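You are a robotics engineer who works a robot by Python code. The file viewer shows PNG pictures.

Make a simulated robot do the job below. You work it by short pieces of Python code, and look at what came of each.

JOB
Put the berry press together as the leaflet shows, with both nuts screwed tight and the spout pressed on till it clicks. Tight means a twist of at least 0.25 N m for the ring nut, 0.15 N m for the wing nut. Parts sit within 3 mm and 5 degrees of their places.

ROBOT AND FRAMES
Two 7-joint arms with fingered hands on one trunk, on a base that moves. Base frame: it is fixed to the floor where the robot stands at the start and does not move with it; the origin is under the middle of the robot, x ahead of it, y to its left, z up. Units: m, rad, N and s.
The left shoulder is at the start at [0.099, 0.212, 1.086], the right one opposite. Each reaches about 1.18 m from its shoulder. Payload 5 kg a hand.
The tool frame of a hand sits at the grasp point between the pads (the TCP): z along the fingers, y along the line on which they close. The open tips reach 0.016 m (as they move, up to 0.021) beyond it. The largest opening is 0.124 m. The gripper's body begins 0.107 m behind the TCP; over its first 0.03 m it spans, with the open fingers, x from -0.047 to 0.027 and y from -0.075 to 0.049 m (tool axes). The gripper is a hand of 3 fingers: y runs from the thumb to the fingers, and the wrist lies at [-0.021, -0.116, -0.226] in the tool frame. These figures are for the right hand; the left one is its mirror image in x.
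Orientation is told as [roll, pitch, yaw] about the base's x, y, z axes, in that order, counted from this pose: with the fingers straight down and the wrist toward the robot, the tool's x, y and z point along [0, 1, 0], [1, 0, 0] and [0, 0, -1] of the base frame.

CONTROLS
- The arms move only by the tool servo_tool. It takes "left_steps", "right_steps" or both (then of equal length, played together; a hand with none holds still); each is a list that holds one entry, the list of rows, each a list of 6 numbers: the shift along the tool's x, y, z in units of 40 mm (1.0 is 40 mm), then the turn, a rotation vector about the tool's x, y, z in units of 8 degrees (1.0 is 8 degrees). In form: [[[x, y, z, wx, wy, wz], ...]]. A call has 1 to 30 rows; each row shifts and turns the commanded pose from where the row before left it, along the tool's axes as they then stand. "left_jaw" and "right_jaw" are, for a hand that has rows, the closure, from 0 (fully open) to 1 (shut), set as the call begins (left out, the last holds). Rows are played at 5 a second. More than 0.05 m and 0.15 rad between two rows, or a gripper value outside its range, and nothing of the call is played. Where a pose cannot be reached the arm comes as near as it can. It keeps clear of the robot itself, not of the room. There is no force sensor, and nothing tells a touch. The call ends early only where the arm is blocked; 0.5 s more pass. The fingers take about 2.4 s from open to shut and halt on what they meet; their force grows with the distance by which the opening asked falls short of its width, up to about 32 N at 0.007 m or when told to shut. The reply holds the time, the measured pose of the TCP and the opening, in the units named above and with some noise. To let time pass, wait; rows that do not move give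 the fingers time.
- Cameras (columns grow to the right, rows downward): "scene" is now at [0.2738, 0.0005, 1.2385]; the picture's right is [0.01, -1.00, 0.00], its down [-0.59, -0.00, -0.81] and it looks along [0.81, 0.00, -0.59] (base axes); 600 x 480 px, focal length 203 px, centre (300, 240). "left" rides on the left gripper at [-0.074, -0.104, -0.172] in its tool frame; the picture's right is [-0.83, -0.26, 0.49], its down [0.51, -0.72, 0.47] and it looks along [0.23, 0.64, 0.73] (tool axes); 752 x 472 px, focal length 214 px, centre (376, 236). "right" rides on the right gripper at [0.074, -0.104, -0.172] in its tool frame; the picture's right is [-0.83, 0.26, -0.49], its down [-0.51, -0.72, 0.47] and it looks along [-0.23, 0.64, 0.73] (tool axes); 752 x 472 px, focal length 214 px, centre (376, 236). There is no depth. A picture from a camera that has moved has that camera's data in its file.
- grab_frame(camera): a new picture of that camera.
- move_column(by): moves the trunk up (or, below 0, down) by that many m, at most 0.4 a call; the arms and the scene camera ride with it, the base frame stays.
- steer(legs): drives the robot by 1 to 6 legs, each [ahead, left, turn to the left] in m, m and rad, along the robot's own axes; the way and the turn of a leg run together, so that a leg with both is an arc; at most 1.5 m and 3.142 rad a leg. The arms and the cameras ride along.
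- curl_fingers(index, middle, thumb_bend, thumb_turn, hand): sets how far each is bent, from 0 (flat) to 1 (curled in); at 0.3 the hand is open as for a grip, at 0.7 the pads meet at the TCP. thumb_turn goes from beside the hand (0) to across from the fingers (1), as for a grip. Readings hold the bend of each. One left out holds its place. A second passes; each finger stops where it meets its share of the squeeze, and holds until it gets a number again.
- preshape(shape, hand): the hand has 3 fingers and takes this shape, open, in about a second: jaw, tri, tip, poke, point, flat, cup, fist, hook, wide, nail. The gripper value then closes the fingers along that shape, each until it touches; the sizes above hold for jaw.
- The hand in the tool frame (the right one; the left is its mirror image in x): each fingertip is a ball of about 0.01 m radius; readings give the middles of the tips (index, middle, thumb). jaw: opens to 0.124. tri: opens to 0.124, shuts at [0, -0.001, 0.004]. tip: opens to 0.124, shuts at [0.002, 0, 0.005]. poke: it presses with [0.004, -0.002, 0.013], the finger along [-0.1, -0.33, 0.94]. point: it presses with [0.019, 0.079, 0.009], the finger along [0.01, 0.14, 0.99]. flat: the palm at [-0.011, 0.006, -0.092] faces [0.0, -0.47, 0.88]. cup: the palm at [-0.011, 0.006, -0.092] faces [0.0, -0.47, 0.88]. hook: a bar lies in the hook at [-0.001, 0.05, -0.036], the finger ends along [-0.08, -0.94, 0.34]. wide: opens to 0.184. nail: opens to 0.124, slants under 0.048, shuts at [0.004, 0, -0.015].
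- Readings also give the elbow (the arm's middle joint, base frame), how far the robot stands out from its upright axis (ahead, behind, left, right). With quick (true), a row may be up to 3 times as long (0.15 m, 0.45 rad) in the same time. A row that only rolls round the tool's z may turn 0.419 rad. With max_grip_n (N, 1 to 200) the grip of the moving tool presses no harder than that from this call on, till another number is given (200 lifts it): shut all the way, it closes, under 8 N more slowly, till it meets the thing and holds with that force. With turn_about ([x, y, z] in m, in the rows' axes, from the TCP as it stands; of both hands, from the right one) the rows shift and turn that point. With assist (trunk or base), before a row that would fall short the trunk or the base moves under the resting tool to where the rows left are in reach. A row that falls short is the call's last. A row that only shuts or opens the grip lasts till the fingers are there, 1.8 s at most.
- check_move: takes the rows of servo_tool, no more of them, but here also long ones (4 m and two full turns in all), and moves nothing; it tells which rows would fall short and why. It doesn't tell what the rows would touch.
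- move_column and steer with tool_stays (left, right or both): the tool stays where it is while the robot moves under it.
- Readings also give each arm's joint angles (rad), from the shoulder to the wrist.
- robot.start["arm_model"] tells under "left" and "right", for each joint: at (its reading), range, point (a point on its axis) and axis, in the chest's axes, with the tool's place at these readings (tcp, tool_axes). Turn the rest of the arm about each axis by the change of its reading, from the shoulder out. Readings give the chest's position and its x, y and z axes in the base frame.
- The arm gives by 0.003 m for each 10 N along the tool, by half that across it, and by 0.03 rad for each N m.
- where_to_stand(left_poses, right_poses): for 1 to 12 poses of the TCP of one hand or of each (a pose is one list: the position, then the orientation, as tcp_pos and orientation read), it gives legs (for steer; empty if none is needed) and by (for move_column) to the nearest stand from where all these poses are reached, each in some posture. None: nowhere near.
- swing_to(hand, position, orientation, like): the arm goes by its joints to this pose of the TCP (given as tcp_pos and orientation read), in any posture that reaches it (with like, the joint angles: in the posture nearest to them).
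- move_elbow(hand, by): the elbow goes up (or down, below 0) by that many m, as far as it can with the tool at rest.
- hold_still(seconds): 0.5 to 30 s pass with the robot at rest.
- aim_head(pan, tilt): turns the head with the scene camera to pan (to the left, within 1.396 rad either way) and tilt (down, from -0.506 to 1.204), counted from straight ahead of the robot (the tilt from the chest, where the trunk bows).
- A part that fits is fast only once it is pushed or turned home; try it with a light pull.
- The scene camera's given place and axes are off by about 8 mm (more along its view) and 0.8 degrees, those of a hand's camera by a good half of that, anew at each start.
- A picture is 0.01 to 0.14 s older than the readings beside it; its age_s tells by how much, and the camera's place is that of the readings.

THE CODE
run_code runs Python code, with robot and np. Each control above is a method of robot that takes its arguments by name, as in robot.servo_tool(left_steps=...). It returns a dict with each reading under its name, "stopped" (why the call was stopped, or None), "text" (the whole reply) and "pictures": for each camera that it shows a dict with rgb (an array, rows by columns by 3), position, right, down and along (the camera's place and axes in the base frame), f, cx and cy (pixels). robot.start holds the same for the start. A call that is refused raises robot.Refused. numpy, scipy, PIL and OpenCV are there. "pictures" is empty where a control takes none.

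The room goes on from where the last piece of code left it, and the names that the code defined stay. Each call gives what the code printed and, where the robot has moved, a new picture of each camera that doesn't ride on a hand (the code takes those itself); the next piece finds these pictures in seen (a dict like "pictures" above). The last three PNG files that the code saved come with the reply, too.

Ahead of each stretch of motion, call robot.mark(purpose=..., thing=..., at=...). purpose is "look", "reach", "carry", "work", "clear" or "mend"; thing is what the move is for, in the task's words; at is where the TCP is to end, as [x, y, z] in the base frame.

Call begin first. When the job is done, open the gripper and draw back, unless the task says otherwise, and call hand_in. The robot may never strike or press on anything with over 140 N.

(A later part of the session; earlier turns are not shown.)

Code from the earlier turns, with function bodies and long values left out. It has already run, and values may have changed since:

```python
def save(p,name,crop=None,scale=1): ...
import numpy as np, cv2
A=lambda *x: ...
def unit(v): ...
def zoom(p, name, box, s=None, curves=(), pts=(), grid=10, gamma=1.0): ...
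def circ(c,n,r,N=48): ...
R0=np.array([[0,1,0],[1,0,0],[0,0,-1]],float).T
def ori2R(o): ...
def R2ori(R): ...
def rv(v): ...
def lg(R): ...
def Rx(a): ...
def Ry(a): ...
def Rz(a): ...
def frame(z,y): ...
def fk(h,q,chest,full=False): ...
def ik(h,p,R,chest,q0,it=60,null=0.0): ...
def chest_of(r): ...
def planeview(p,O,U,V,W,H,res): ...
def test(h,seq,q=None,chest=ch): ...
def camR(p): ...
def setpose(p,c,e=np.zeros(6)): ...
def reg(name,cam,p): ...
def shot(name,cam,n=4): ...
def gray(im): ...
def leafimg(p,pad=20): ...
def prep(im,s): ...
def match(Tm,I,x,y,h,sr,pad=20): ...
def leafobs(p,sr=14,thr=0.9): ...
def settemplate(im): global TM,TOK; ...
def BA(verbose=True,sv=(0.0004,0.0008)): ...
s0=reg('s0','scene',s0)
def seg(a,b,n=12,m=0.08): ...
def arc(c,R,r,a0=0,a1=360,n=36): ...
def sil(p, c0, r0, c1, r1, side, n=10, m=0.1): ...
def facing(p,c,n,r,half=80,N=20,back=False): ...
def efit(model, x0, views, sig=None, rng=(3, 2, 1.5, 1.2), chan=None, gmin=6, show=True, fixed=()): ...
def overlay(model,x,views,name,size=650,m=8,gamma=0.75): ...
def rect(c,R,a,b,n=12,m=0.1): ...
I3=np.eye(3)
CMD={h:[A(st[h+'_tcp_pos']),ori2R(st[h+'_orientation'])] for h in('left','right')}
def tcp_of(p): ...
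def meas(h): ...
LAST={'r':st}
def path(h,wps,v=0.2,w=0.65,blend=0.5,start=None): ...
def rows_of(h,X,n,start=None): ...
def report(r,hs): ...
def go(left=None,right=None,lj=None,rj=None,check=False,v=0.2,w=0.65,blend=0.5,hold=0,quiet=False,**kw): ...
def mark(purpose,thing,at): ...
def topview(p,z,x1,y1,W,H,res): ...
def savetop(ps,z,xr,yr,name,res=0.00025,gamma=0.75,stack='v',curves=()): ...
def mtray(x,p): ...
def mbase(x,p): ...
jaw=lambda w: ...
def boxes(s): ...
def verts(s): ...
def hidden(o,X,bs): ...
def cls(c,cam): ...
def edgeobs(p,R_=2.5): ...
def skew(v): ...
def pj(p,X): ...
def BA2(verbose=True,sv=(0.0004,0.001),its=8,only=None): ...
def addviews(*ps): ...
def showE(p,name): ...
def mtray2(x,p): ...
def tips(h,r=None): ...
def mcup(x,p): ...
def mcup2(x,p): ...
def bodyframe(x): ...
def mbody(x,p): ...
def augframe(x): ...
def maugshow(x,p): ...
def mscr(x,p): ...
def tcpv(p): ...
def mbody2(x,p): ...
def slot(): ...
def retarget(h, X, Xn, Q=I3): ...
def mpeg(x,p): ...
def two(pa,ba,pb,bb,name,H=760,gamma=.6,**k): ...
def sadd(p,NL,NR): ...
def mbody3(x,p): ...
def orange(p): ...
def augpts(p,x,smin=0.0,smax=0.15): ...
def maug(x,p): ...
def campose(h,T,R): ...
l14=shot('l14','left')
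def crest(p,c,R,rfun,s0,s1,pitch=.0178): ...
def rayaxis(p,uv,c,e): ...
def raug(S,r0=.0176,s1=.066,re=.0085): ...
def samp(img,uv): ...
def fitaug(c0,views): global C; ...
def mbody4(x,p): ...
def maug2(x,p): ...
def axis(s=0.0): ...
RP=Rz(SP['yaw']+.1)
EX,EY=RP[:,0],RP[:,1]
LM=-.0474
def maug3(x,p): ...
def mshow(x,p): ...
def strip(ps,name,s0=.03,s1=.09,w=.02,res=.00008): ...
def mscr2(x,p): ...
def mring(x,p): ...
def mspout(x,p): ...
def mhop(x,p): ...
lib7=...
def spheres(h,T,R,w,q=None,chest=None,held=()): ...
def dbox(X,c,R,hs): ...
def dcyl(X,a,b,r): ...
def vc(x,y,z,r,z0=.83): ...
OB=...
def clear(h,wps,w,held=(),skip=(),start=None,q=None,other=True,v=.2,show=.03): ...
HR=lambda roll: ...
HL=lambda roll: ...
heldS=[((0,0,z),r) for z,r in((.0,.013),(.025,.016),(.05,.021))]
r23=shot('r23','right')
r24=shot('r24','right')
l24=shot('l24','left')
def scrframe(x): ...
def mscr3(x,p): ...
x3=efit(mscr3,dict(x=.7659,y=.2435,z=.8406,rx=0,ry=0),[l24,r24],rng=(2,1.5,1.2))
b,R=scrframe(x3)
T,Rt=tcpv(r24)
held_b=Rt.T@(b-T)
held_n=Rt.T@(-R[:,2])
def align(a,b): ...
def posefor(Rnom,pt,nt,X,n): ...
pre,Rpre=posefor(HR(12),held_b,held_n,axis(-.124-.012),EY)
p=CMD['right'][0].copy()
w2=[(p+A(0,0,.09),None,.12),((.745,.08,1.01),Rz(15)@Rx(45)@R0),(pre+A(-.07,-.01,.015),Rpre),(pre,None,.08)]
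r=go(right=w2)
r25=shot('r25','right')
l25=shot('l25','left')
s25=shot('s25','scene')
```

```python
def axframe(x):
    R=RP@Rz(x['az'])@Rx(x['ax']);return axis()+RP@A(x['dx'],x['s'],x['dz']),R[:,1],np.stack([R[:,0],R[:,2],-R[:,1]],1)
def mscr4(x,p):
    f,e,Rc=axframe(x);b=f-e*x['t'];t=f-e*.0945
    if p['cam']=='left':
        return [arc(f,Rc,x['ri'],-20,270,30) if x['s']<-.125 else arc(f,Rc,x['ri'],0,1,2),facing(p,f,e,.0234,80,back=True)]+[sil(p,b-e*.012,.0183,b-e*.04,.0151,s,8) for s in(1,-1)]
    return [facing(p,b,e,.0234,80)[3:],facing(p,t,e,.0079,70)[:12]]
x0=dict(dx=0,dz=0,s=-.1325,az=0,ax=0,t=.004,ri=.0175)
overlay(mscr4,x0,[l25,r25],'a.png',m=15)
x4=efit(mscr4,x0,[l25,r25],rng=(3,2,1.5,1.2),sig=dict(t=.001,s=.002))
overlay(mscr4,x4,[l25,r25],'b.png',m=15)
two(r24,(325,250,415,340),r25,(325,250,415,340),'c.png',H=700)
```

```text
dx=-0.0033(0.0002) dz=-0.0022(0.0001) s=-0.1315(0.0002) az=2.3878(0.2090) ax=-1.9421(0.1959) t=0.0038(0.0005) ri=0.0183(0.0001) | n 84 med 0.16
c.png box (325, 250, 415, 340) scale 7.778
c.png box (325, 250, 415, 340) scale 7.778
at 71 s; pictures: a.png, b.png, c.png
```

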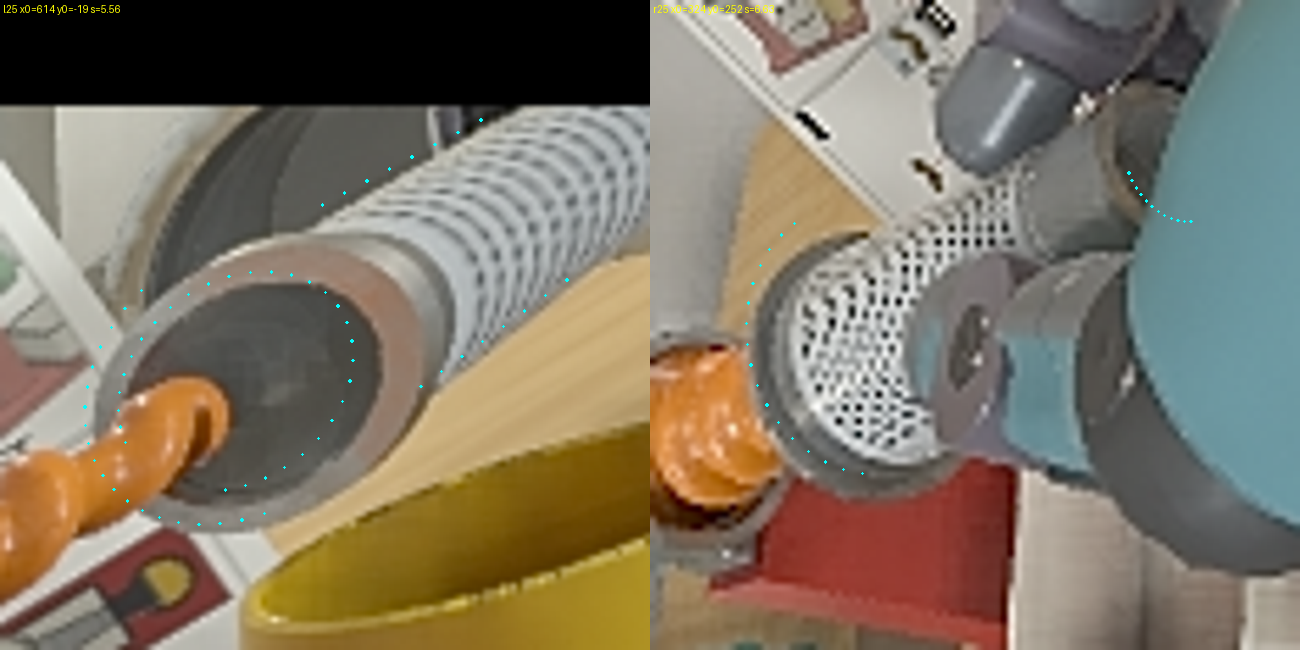

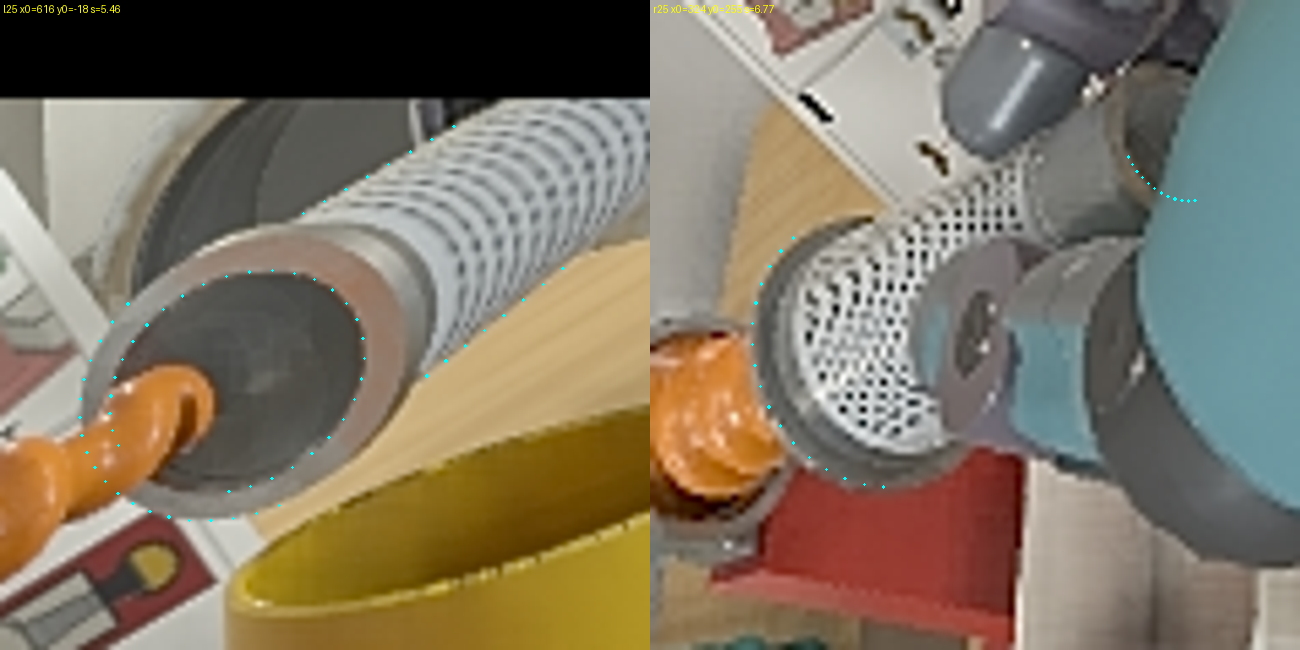

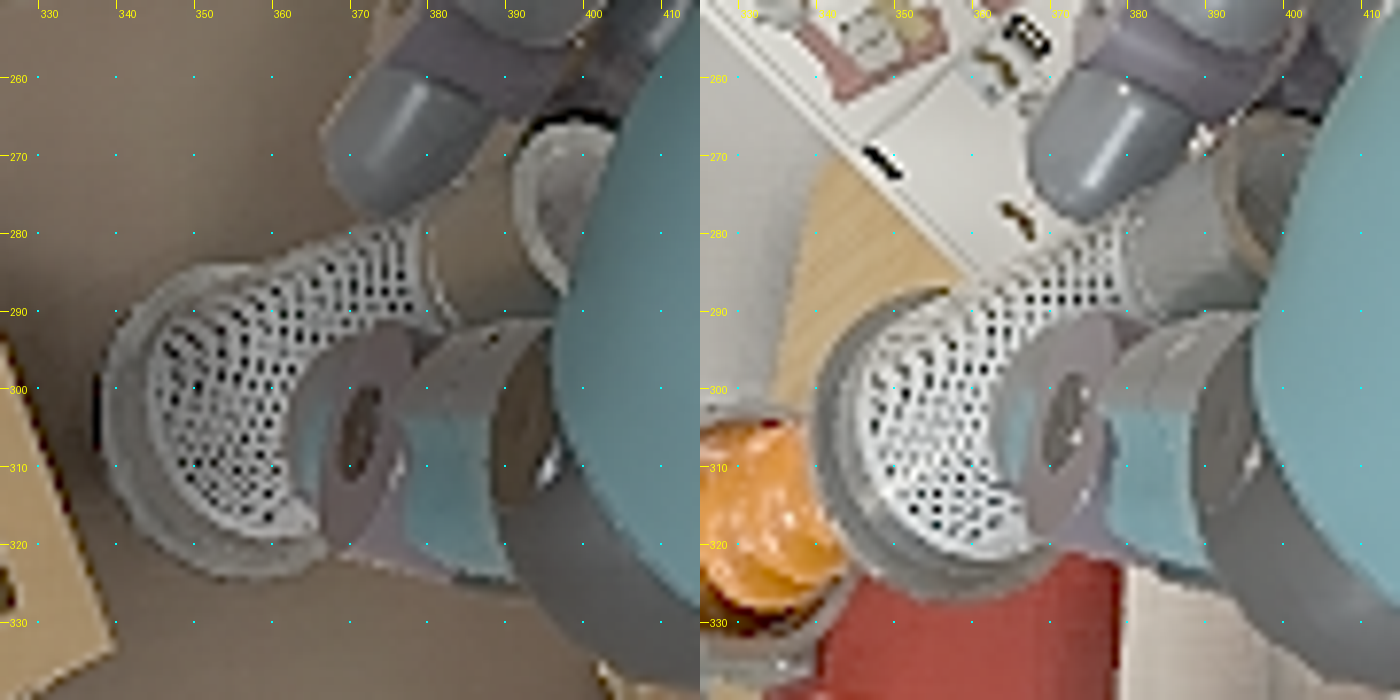

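```python
f,e,_=axframe(x4);Q=align(e,EY)
pa,Ra=retarget('right',f,axis(-.120),Q);pb_,Rb_=retarget('right',f,axis(LM-.005),Q)
mark('work','screen',pb_+EY*.005)
r=go(right=[(pa,Ra,.03),(pb_,Rb_,.045)],blend=.4)
r26=shot('r26','right');l26=shot('l26','left');s26=shot('s26','scene')
addviews(r26,l26,s26)
def mscr5(x,p):
    f,e,Rc=axframe(x);b=f-e*x['t'];t=f-e*.0945
    if p['cam']=='left':
        return [facing(p,b,e,.0234,85)]+[sil(p,b-e*.012,.0183,b-e*.045,.0146,s,8) for s in(1,-1)]
    return [facing(p,b,e,.0234,80)[3:],facing(p,t,e,.0079,70)[:12]]
x5=efit(mscr5,dict(dx=0,dz=0,s=LM-.005,az=0,ax=0,t=.004),[l26,r26],rng=(2,1.5,1.2),fixed=('t',))
overlay(mscr5,x5,[l26,r26],'b.png',m=25,size=750)
zoom(s26,'c.png',(230,160,380,240))
```

```text
STOPPED stopped in row 12 (right hand): the arm was blocked; the commanded pose is now the measured one
right tcp [0.8651 0.0208 0.984 ] err mm [  0.1 -10.4   7.4] deg [-0.17 -0.27 -0.49] w 0.0129 elbow [ 0.42 -0.48  0.85] q [ 1.5   0.65 -0.82  1.78 -2.08  0.44 -1.39] t 74.5
clock: 74.5
left_tcp_pos: [0.7813, 0.3733, 0.9701]
left_orientation: [0.0, -0.384, -0.061]
left_gripper_width: 0.0614
left_shape: jaw
left_bend: [0.5, 0.5, 0.5, 1.0]
left_fingertips: [[-0.0079, 0.0414, 0.0056], [0.0149, 0.0404, 0.0044], [0.0004, -0.0424, 0.0028]]
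left_joint angles: [1.513, 1.234, -0.642, 2.075, 0.866, -1.086, 0.721]
left_elbow: [0.2526, 0.6565, 0.9948]
right_tcp_pos: [0.8672, 0.0217, 0.9832]
right_orientation: [1.603, 0.204, -0.103]
right_gripper_width: 0.0129
right_shape: jaw
right_bend: [0.7, 0.67, 0.63, 1.0]
right_fingertips: [[0.0084, 0.0115, 0.0047], [-0.0173, 0.0135, 0.0042], [0.0001, -0.0215, 0.0028]]
right_joint angles: [1.499, 0.651, -0.819, 1.78, -2.079, 0.442, -1.386]
right_elbow: [0.417, -0.4804, 0.8504]
right joints allow a turn about the tool's z of: [6.283, -2.967]
trunk travel left (down, up): [-0.273, 0.29]
robot x, y, heading: [-0.0005, 0.0014, 0.0]
stands out: [0.926, 0.298, 0.749, 0.577]
chest position: [0.0837, 0.0008, 1.0955]
chest axes: [[0.8068, 0.0005, -0.5908], [-0.0007, 1.0, -0.0001], [0.5908, 0.0005, 0.8068]]
head pan, tilt: [0.007, 0.628]
stopped in row 12 (right hand): the arm was blocked; the commanded pose is now the measured one
Traceback (most recent call last):
  File "code54", line 5, in <module>
    r=go(right=[(pa,Ra,.03),(pb_,Rb_,.045)],blend=.4)
RuntimeError: stopped
at 75 s; pictures: scene
```

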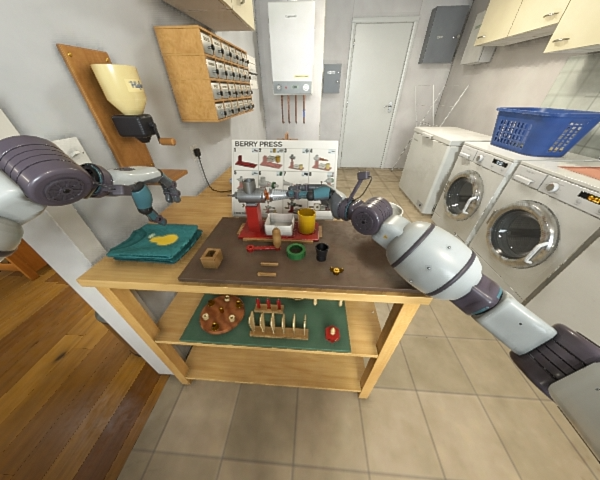

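```python
r26=shot('r26','right');l26=shot('l26','left');s26=shot('s26','scene')
addviews(r26,l26,s26)
T,R=tcpv(r26);CMD['right']=[T.copy(),R.copy()]
clear('right',[(T+A(0,0,1e-4),None)],.02,skip=('screen','auger'),show=.06)
zoom(s26,'a.png',(230,160,500,320));save(r26,'b.png',None,1.8);zoom(l26,'c.png',(520,0,752,170),gamma=.7)
```

```text
scene [ 10.3   0.6 -14.8 -11.3  -2.5   4. ] +- [0.7 0.6 0.5 0.8 1.  0.6]
left [ 1.5 -3.   2.3 -6.  -3.3  2.1] +- [0.3 0.3 0.4 0.4 0.4 0.4]
right [-1.3  0.1  5.9 -1.9 -3.8 -0.1] +- [0.2 0.3 0.3 0.3 0.3 0.4]
r26 59 0.05 38 0.11 [ 1.2  0.3 -0.   0.3 -1.  -0.3]
l26 58 0.03 38 0.17 [-0.6 -0.1  0.2 -0.7 -0.5 -0. ]
s26 41 0.07 154 0.14 [ 0.1 -0.1  0.  -0.2  0.3 -0. ]
{'x': np.float64(0.8627), 'y': np.float64(0.0665), 'yaw': np.float64(-3.3723), 'zt': np.float64(0.8441), 'mz': np.float64(0.8352), 'cz': np.float64(0.9415)}
arm-table 15@39; finger-cup 33@0; palm-cup 41@0; wrist-hopper 49@0; thumb-cup 57@0 | ik 0.000 [ 1.49  0.65 -0.81  1.79 -2.09  0.45 -1.38] elbow [ 0.42 -0.48  0.84]
a.png box (230, 160, 500, 320) scale 5.185
c.png box (520, 0, 752, 170) scale 6.034
at 75 s; pictures: a.png, b.png, c.png
```

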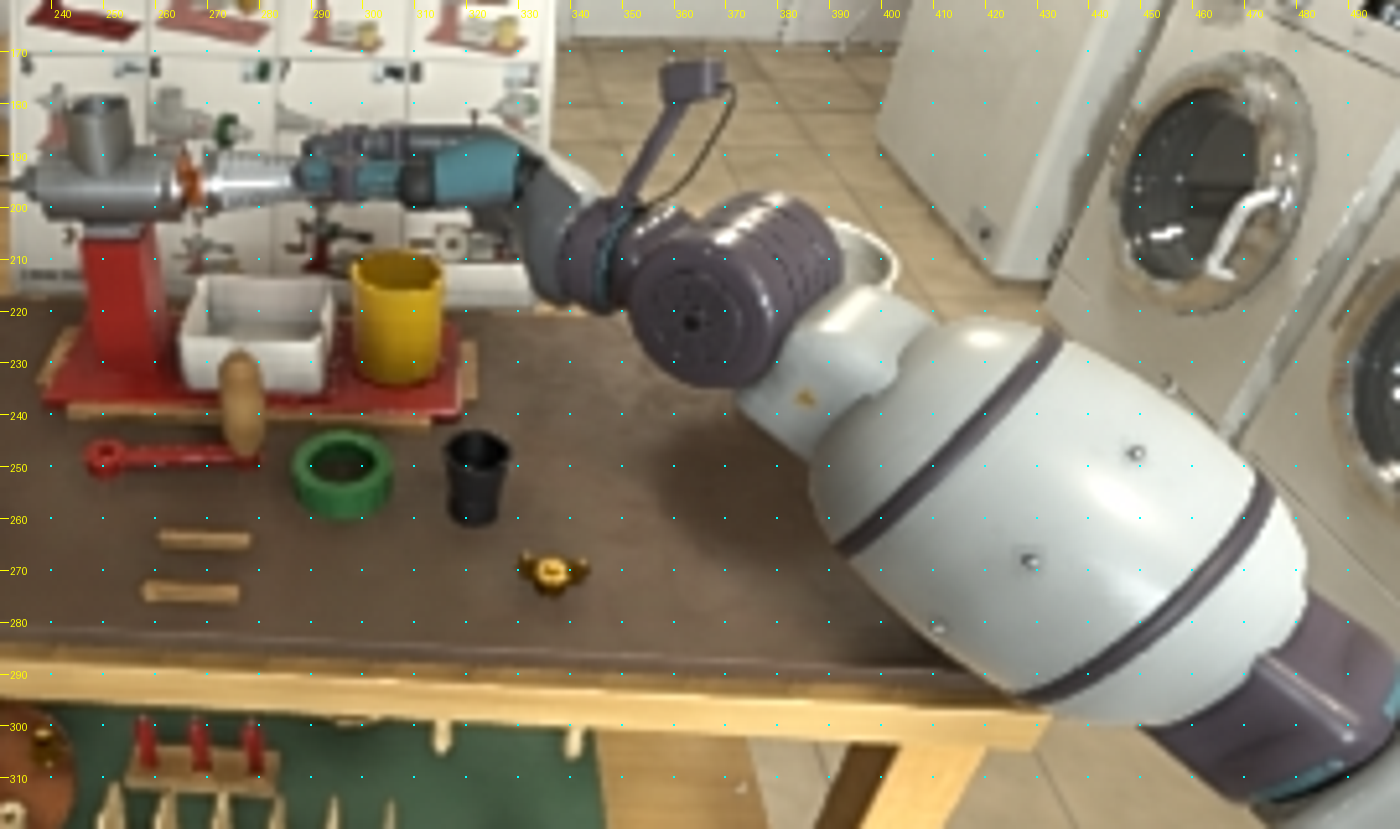

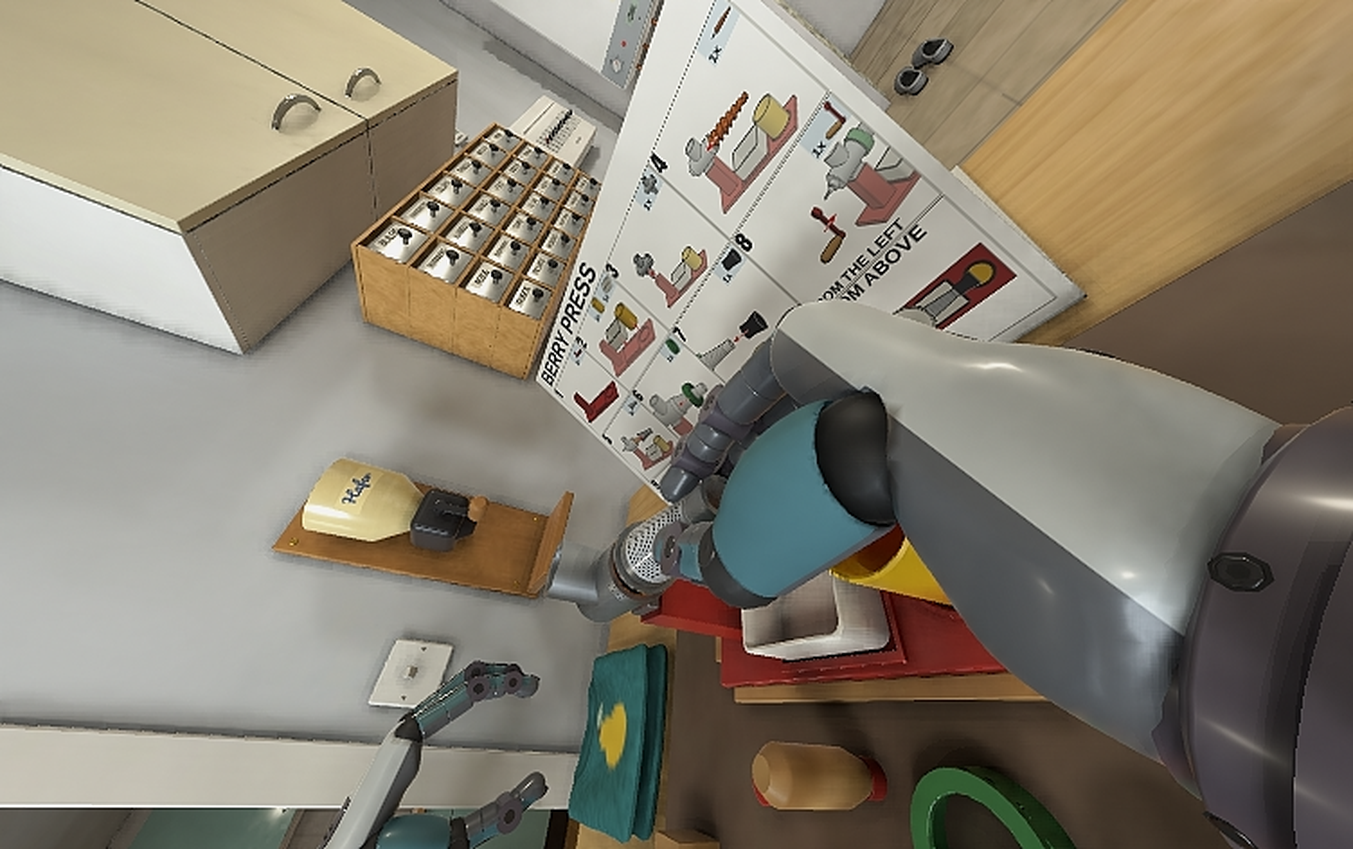

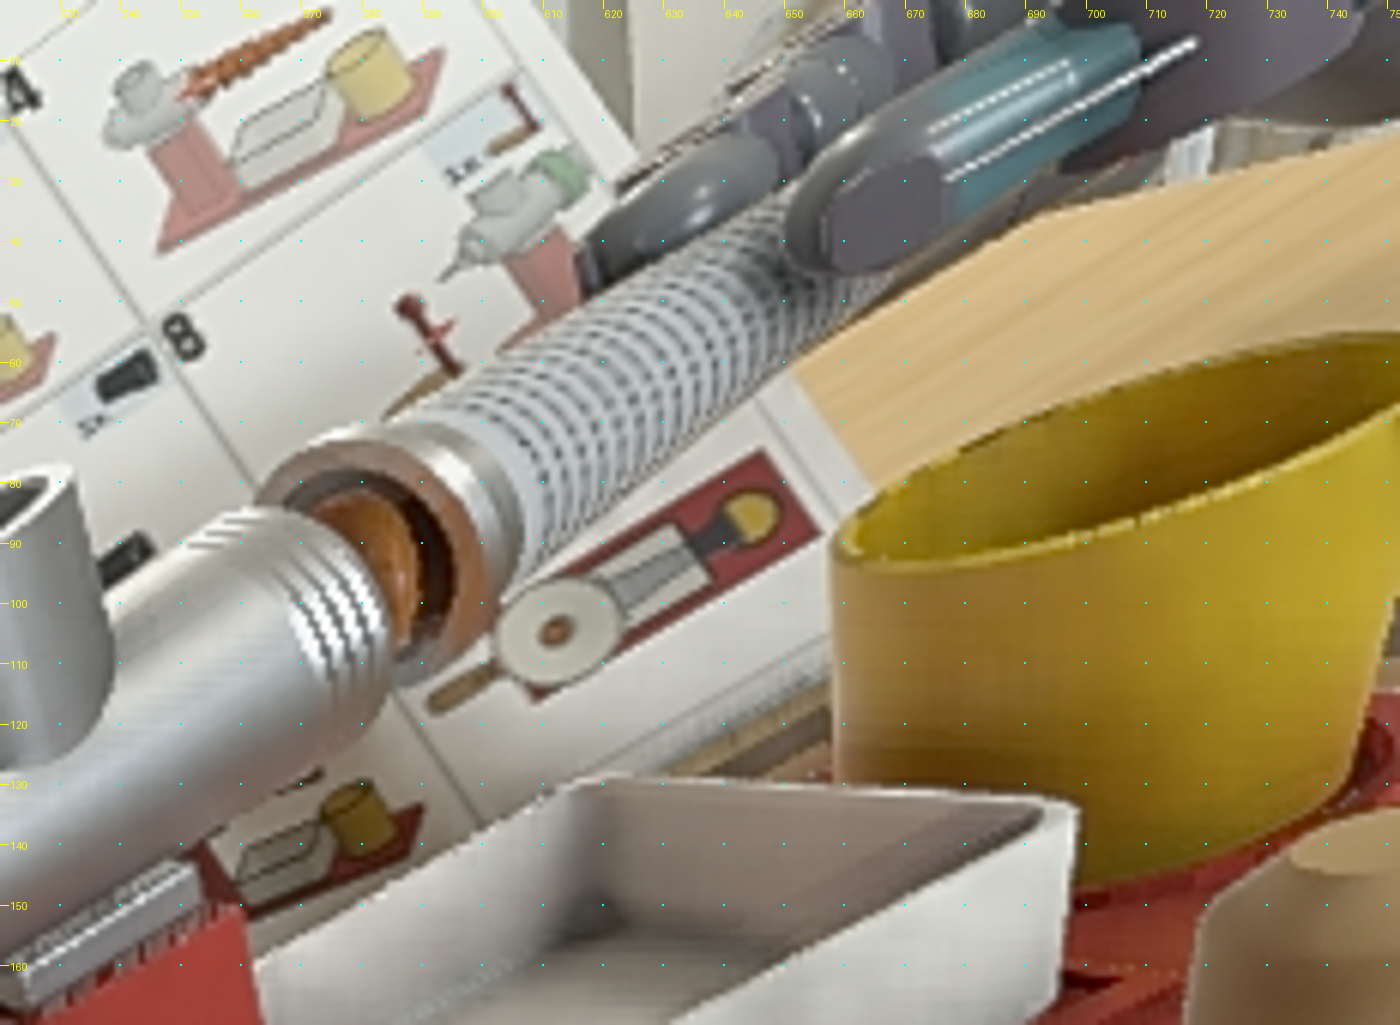

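```python
q=A(LAST['r']['right_joint angles']);ch=chest_of(LAST['r']);T,R,P_,Ax=fk('right',q,ch,True)
print(P_,Ax,T)
a=Ax[4]*np.sign(Ax[4]@(P_[5]-P_[4]));L5=(P_[5]-P_[4])@a;W5=P_[4]+a*L5;print(L5,W5)
prof=[(.0,.04),(.06,.045),(.10,.06),(.13,.076),(.17,.08),(.21,.076),(.245,.055),(.30,.045)]
zoom(s26,'a.png',(330,180,600,420),curves=[circ(W5-a*s,a,r) for s,r in prof]+[circ(P_[5]+Ax[5]*s,Ax[5],.042) for s in(-.06,0,.06)]+[circ(P_[3]+Ax[3]*s,Ax[3],.055) for s in(-.06,.06)])
for s,r in prof: print(s,W5-a*s,(W5-a*s)[2]-r*np.sqrt(1-a[2]**2))
zoom(s25,'b.png',(340,190,420,250));zoom(s0,'c.png',(340,190,420,250))
```

```text
[[ 0.0999 -0.1272  1.0837]
 [ 0.1    -0.2109  1.0837]
 [ 0.1871 -0.2979  1.0098]
 [ 0.4183 -0.4798  0.8459]
 [ 0.5352 -0.3985  0.877 ]
 [ 0.7263 -0.1899  0.9779]
 [ 0.7633 -0.1497  0.9724]] [[ 0.0007 -1.      0.0001]
 [-0.6471 -0.0005 -0.7624]
 [ 0.6069 -0.6057 -0.5146]
 [ 0.1575 -0.543   0.8248]
 [ 0.636   0.6948  0.3359]
 [-0.7366  0.6763 -0.004 ]
 [ 0.6732  0.7327 -0.0993]] [0.8679 0.0214 0.9818]
0.3002901007090762 [ 0.7262 -0.1899  0.9779]
a.png box (330, 180, 600, 420) scale 5.0
0.0 [ 0.7262 -0.1899  0.9779] 0.9401756834879496
0.06 [ 0.6881 -0.2316  0.9577] 0.9153139967952633
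0.1 [ 0.6626 -0.2594  0.9443] 0.8877506042947217
0.13 [ 0.6435 -0.2802  0.9342] 0.8626039936463956
0.17 [ 0.6181 -0.308   0.9208] 0.8454015967252476
0.21 [ 0.5927 -0.3358  0.9073] 0.8357344693163857
0.245 [ 0.5704 -0.3601  0.8956] 0.8437591348917579
0.3 [ 0.5354 -0.3983  0.8771] 0.8347054238052338
b.png box (340, 190, 420, 250) scale 17.5
c.png box (340, 190, 420, 250) scale 17.5
at 75 s; pictures: a.png, b.png, c.png
```

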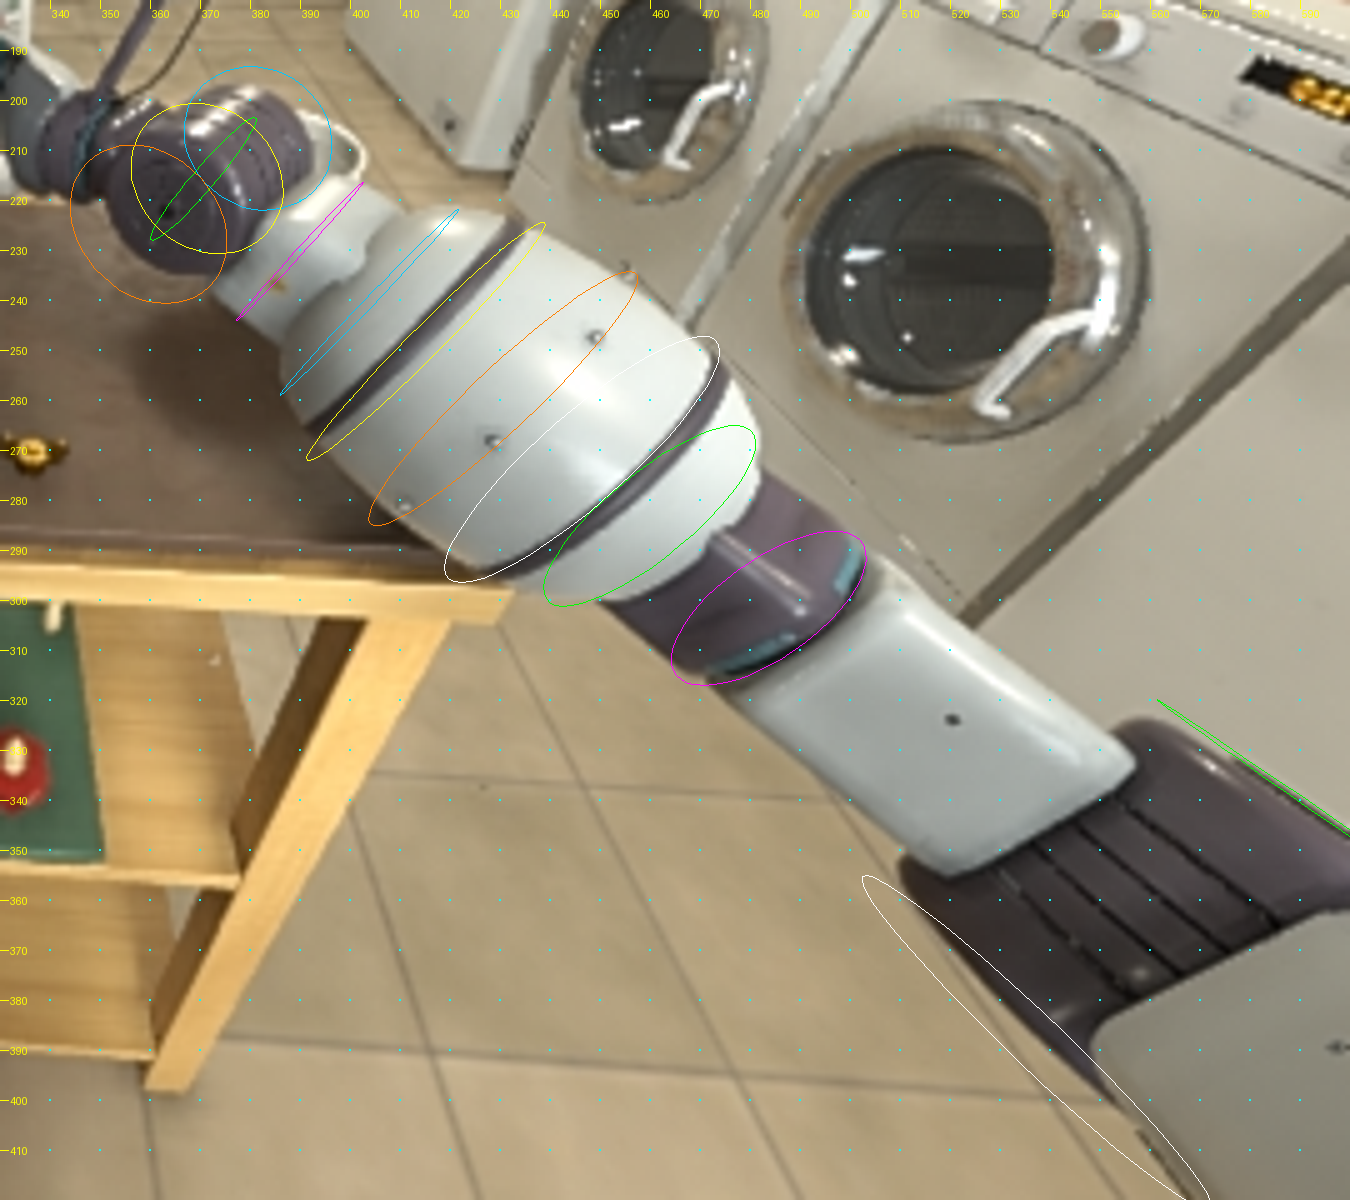

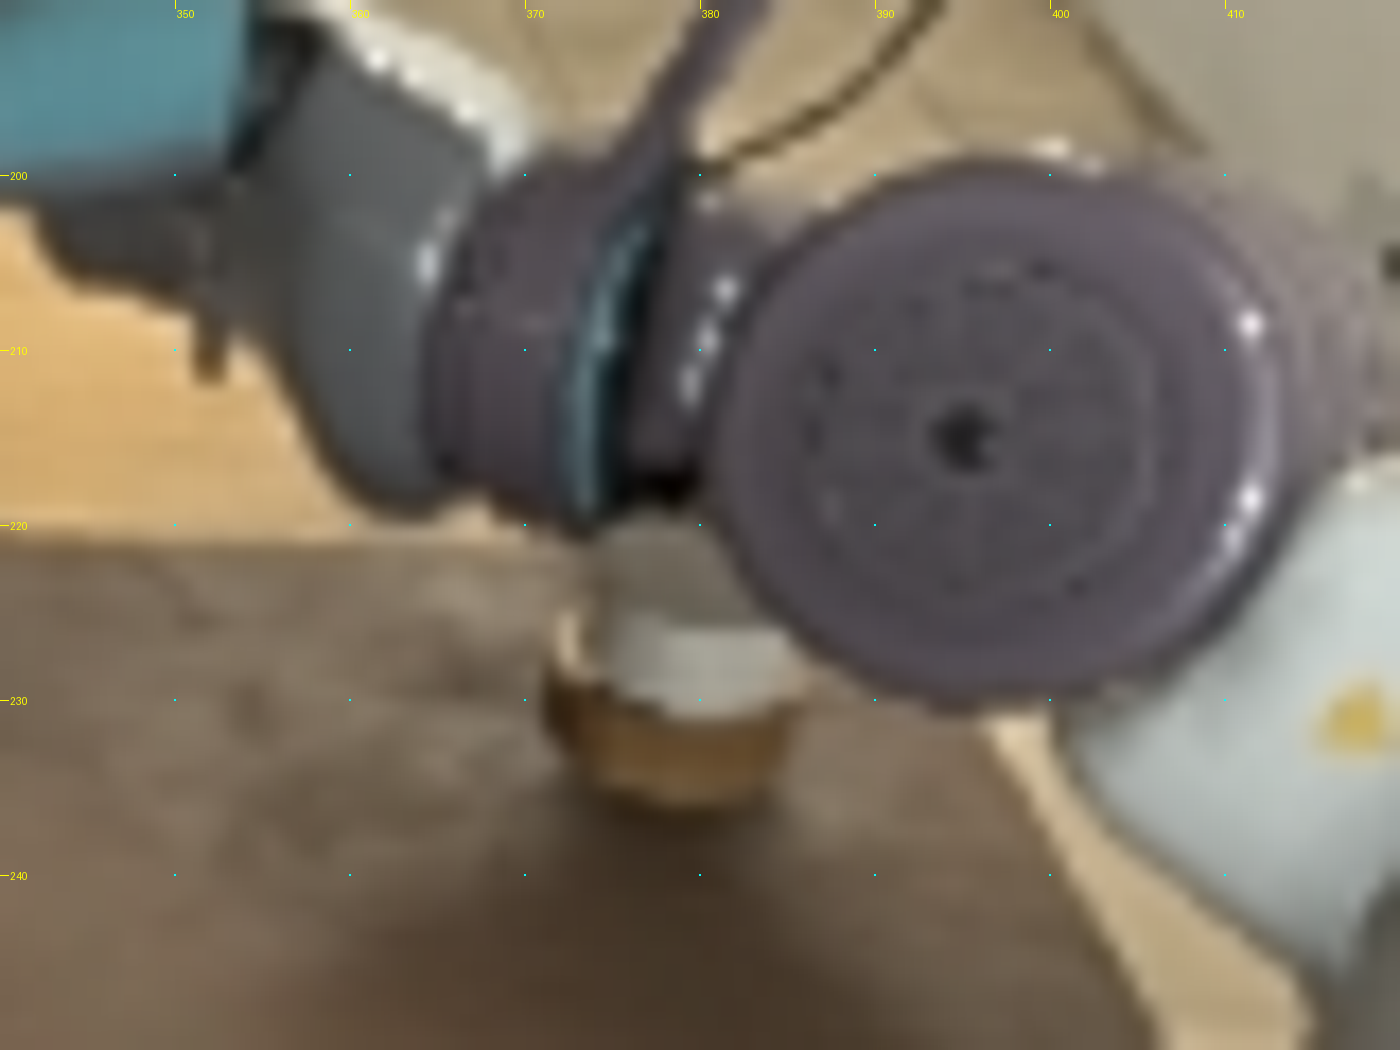

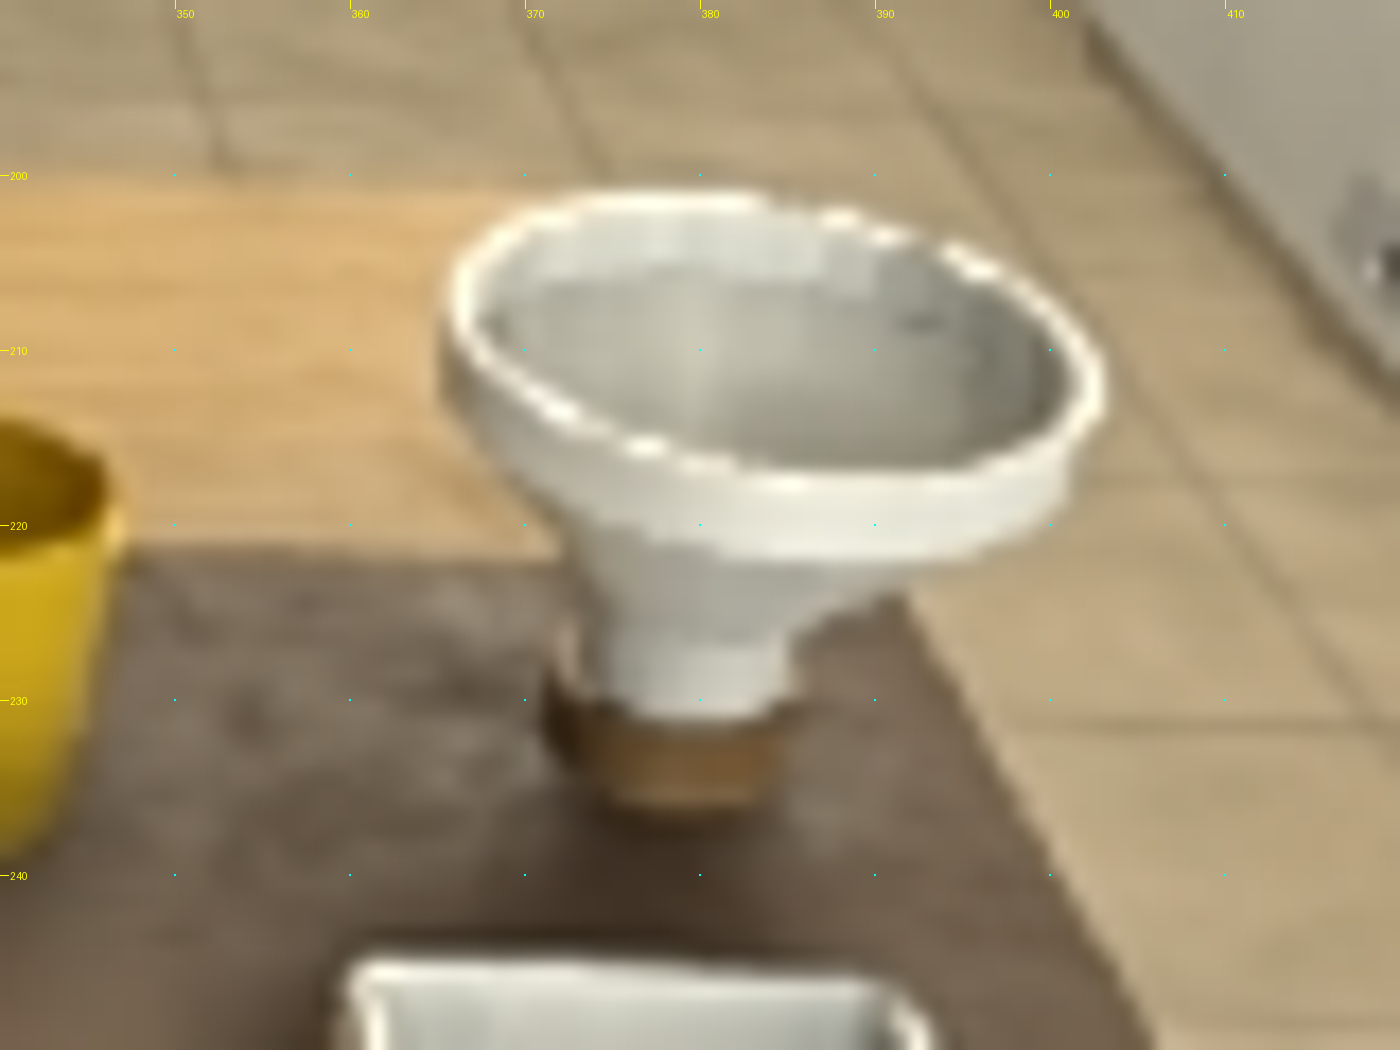

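```python
lib7=lib7.replace("""        P=fk(h,q,chest,True)[2];E,Wr=P[3],T+R@A(-.021*m,-.116,-.226)
        out+=[('arm',Wr+(E-Wr)*t,r) for t,r in((.15,.048),(.33,.068),(.45,.066),(.65,.05),(.82,.055),(1,.072))]""",
"""        _,_,P,Ax=fk(h,q,chest,True);a=Ax[4]*np.sign(Ax[4]@(P[5]-P[4]));W5=P[4]+a*((P[5]-P[4])@a)
        out+=[('arm',W5-a*s,r) for s,r in((.06,.047),(.15,.08),(.19,.08),(.28,.048),(.35,.05))]+[('elbow',P[3],.078)]+[('wrist',W5+Ax[5]*s,.046) for s in(-.025,.025)]""").replace("('wrist',-.021,-.116,-.226,.062)","('wrist',-.021,-.10,-.205,.042)")
exec(lib7[:lib7.index('def dbox')])
OB['table']=lambda X:dbox(X,A(1.305,.12,.78),RP,A(.69,.5,.057));OB['hopper']=vc(.8555,-.2757,.935,.056)
mark('mend','screen',CMD['right'][0])
r=robot.move_elbow(hand='right',by=0.09);report(r,['right'])
clear('right',[(CMD['right'][0]+A(0,0,1e-4),None)],.02,skip=('screen','auger'),show=.08)
r27=shot('r27','right');l27=shot('l27','left')
addviews(r27,l27)
def mscr5(x,p):
    f,e,Rc=axframe(x);b=f-e*x['t'];t=f-e*.0945
    if p['cam']=='left':
        return [facing(p,b,e,.0234,85)]+[sil(p,b-e*.012,.0183,b-e*.045,.0146,s,8) for s in(1,-1)]+([facing(p,f,e,.0183,80),facing(p,f,e,.0234,60)] if x['s']<-.056 else [])
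    return [facing(p,b,e,.0234,80)[3:],facing(p,t,e,.0079,70)[:12]]
T,R=tcpv(r27);T0,R0_=tcpv(r25);f,e,_=axframe(x4);f1=T+R@R0_.T@(f-T0);e1=R@R0_.T@e;d=RP.T@(f1-axis());print(d,RP.T@e1)
x5=efit(mscr5,dict(dx=d[0],dz=d[2]-.002,s=d[1],az=0,ax=0,t=.004),[l27,r27],rng=(3,2,1.5,1.2),fixed=('t',))
overlay(mscr5,x5,[l27,r27],'b.png',m=25,size=750)
```

```text
right tcp [0.867  0.0219 0.9841] err mm [ 0.5  0.7 -0. ] deg [0.11 0.09 0.06] w 0.013 elbow [ 0.43 -0.52  0.94] q [ 1.75  0.77 -1.18  1.78 -2.3   0.24 -0.96] t 75.8
arm-table 15@39; finger-cup 33@0; palm-cup 41@0; wrist-hopper 44@39; thumb-cup 57@0; finger-tray 67@0; thumb-barrel 68@0; finger-barrel 68@0; palm-hopper 70@0; arm-hopper 74@21 | ik 0.000 [ 1.6   0.71 -0.97  1.78 -2.13  0.35 -1.24] elbow [ 0.42 -0.5   0.88]
scene [ 10.4   0.4 -14.8 -11.3  -2.9   3.8] +- [0.7 0.6 0.5 0.8 0.9 0.6]
left [ 1.4 -3.1  2.2 -6.2 -3.6  1.8] +- [0.3 0.3 0.3 0.4 0.4 0.4]
right [-1.3 -0.1  5.8 -1.7 -4.  -0.4] +- [0.2 0.3 0.3 0.3 0.3 0.3]
r27 59 0.05 38 0.11 [-0.6 -0.5 -0.1 -0.  -0.9 -0.8]
l27 58 0.03 38 0.20 [ 0.3 -1.   0.3 -0.6 -0.6  0.2]
{'x': np.float64(0.8629), 'y': np.float64(0.0666), 'yaw': np.float64(-3.3499), 'zt': np.float64(0.8442), 'mz': np.float64(0.8353), 'cz': np.float64(0.9417)}
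[ 0.0031 -0.0624  0.0076] [0.0101 0.9999 0.0023]
dx=0.0001(0.0001) dz=0.0039(0.0001) s=-0.0602(0.0001) az=2.2187(0.1583) ax=-2.0406(0.1451) | n 95 med 0.15
at 76 s; pictures: scene, b.png
```

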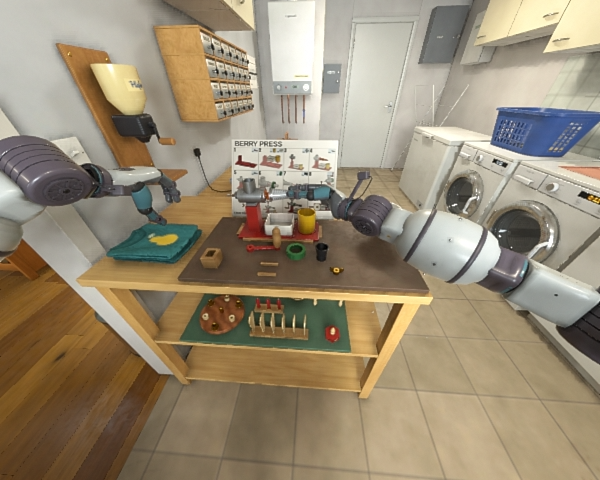

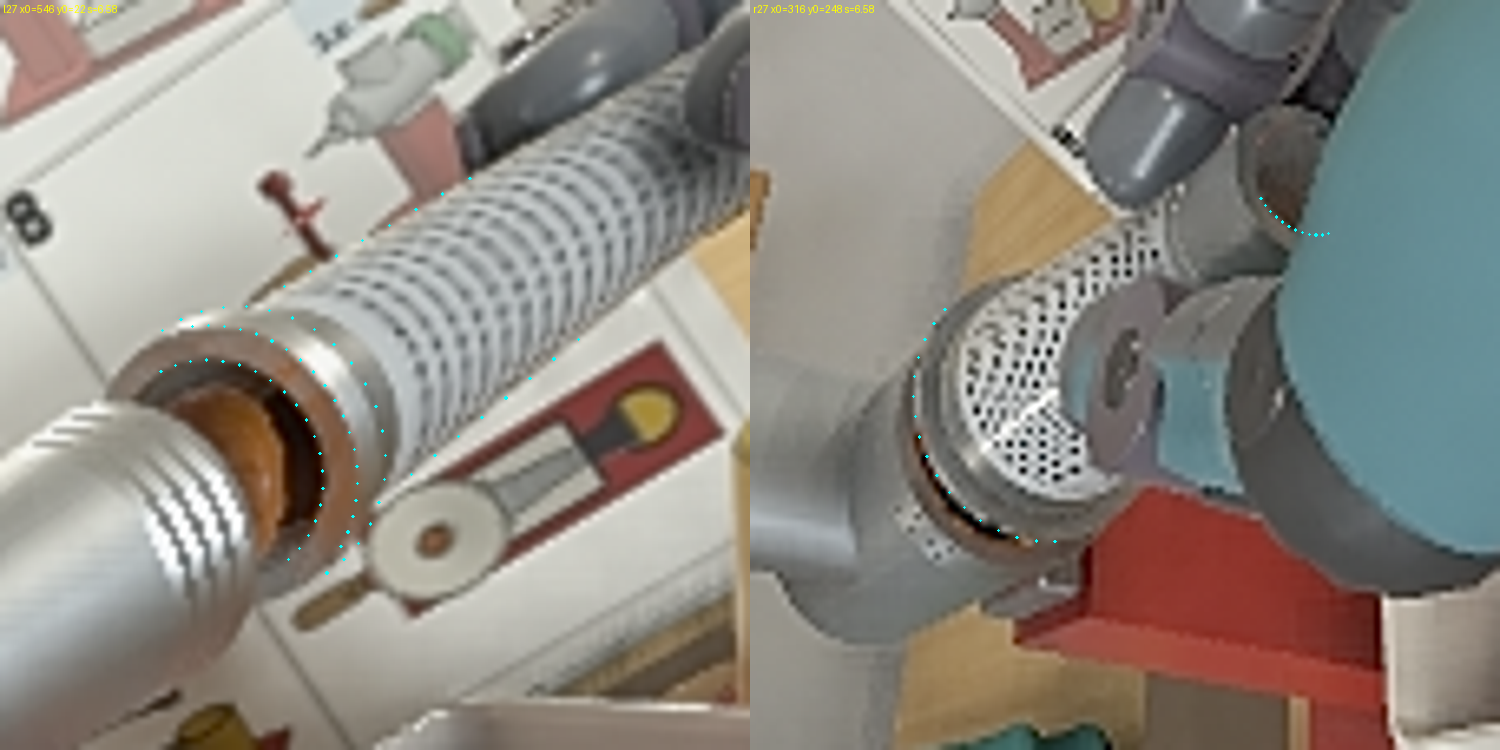

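```python
def mscr6(x,p):
    f,e,Rc=axframe(x);t=f-e*x['L']
    if p['cam']=='left':
        return [sil(p,f-e*.016,.0183,f-e*.055,.0139,s,10) for s in(1,-1)]+([facing(p,f,e,.0183,80),facing(p,f,e,.0234,60),facing(p,f,e,.0234,80,back=True)[:5]] if x['s']<-.056 else [facing(p,f-e*.0055,e,.0234,85)])
    return [facing(p,f,e,.0234,80)[3:],facing(p,t,e,.0079,70)[:12],sil(p,f-e*.03,.0167,f-e*.065,.0128,-1,8)]
x0=dict(x5);x0.pop('t');x0.update(L=.095,dz=.005,dx=.001)
x6=efit(mscr6,x0,[l27,r27],rng=(3,2,1.5,1.2),sig=dict(L=.001))
overlay(mscr6,x6,[l27,r27],'b.png',m=15,size=750)
two(l14,(500,290,580,335),r23,(330,275,375,330),'a.png',H=500)
```

```text
dx=0.0013(0.0001) dz=0.0034(0.0001) s=-0.0620(0.0001) az=0.5333(0.2765) ax=-2.8486(0.1980) L=0.0951(0.0006) | n 94 med 0.14
a.png box (500, 290, 580, 335) scale 11.111
a.png box (330, 275, 375, 330) scale 9.091
at 76 s; pictures: b.png, a.png
```

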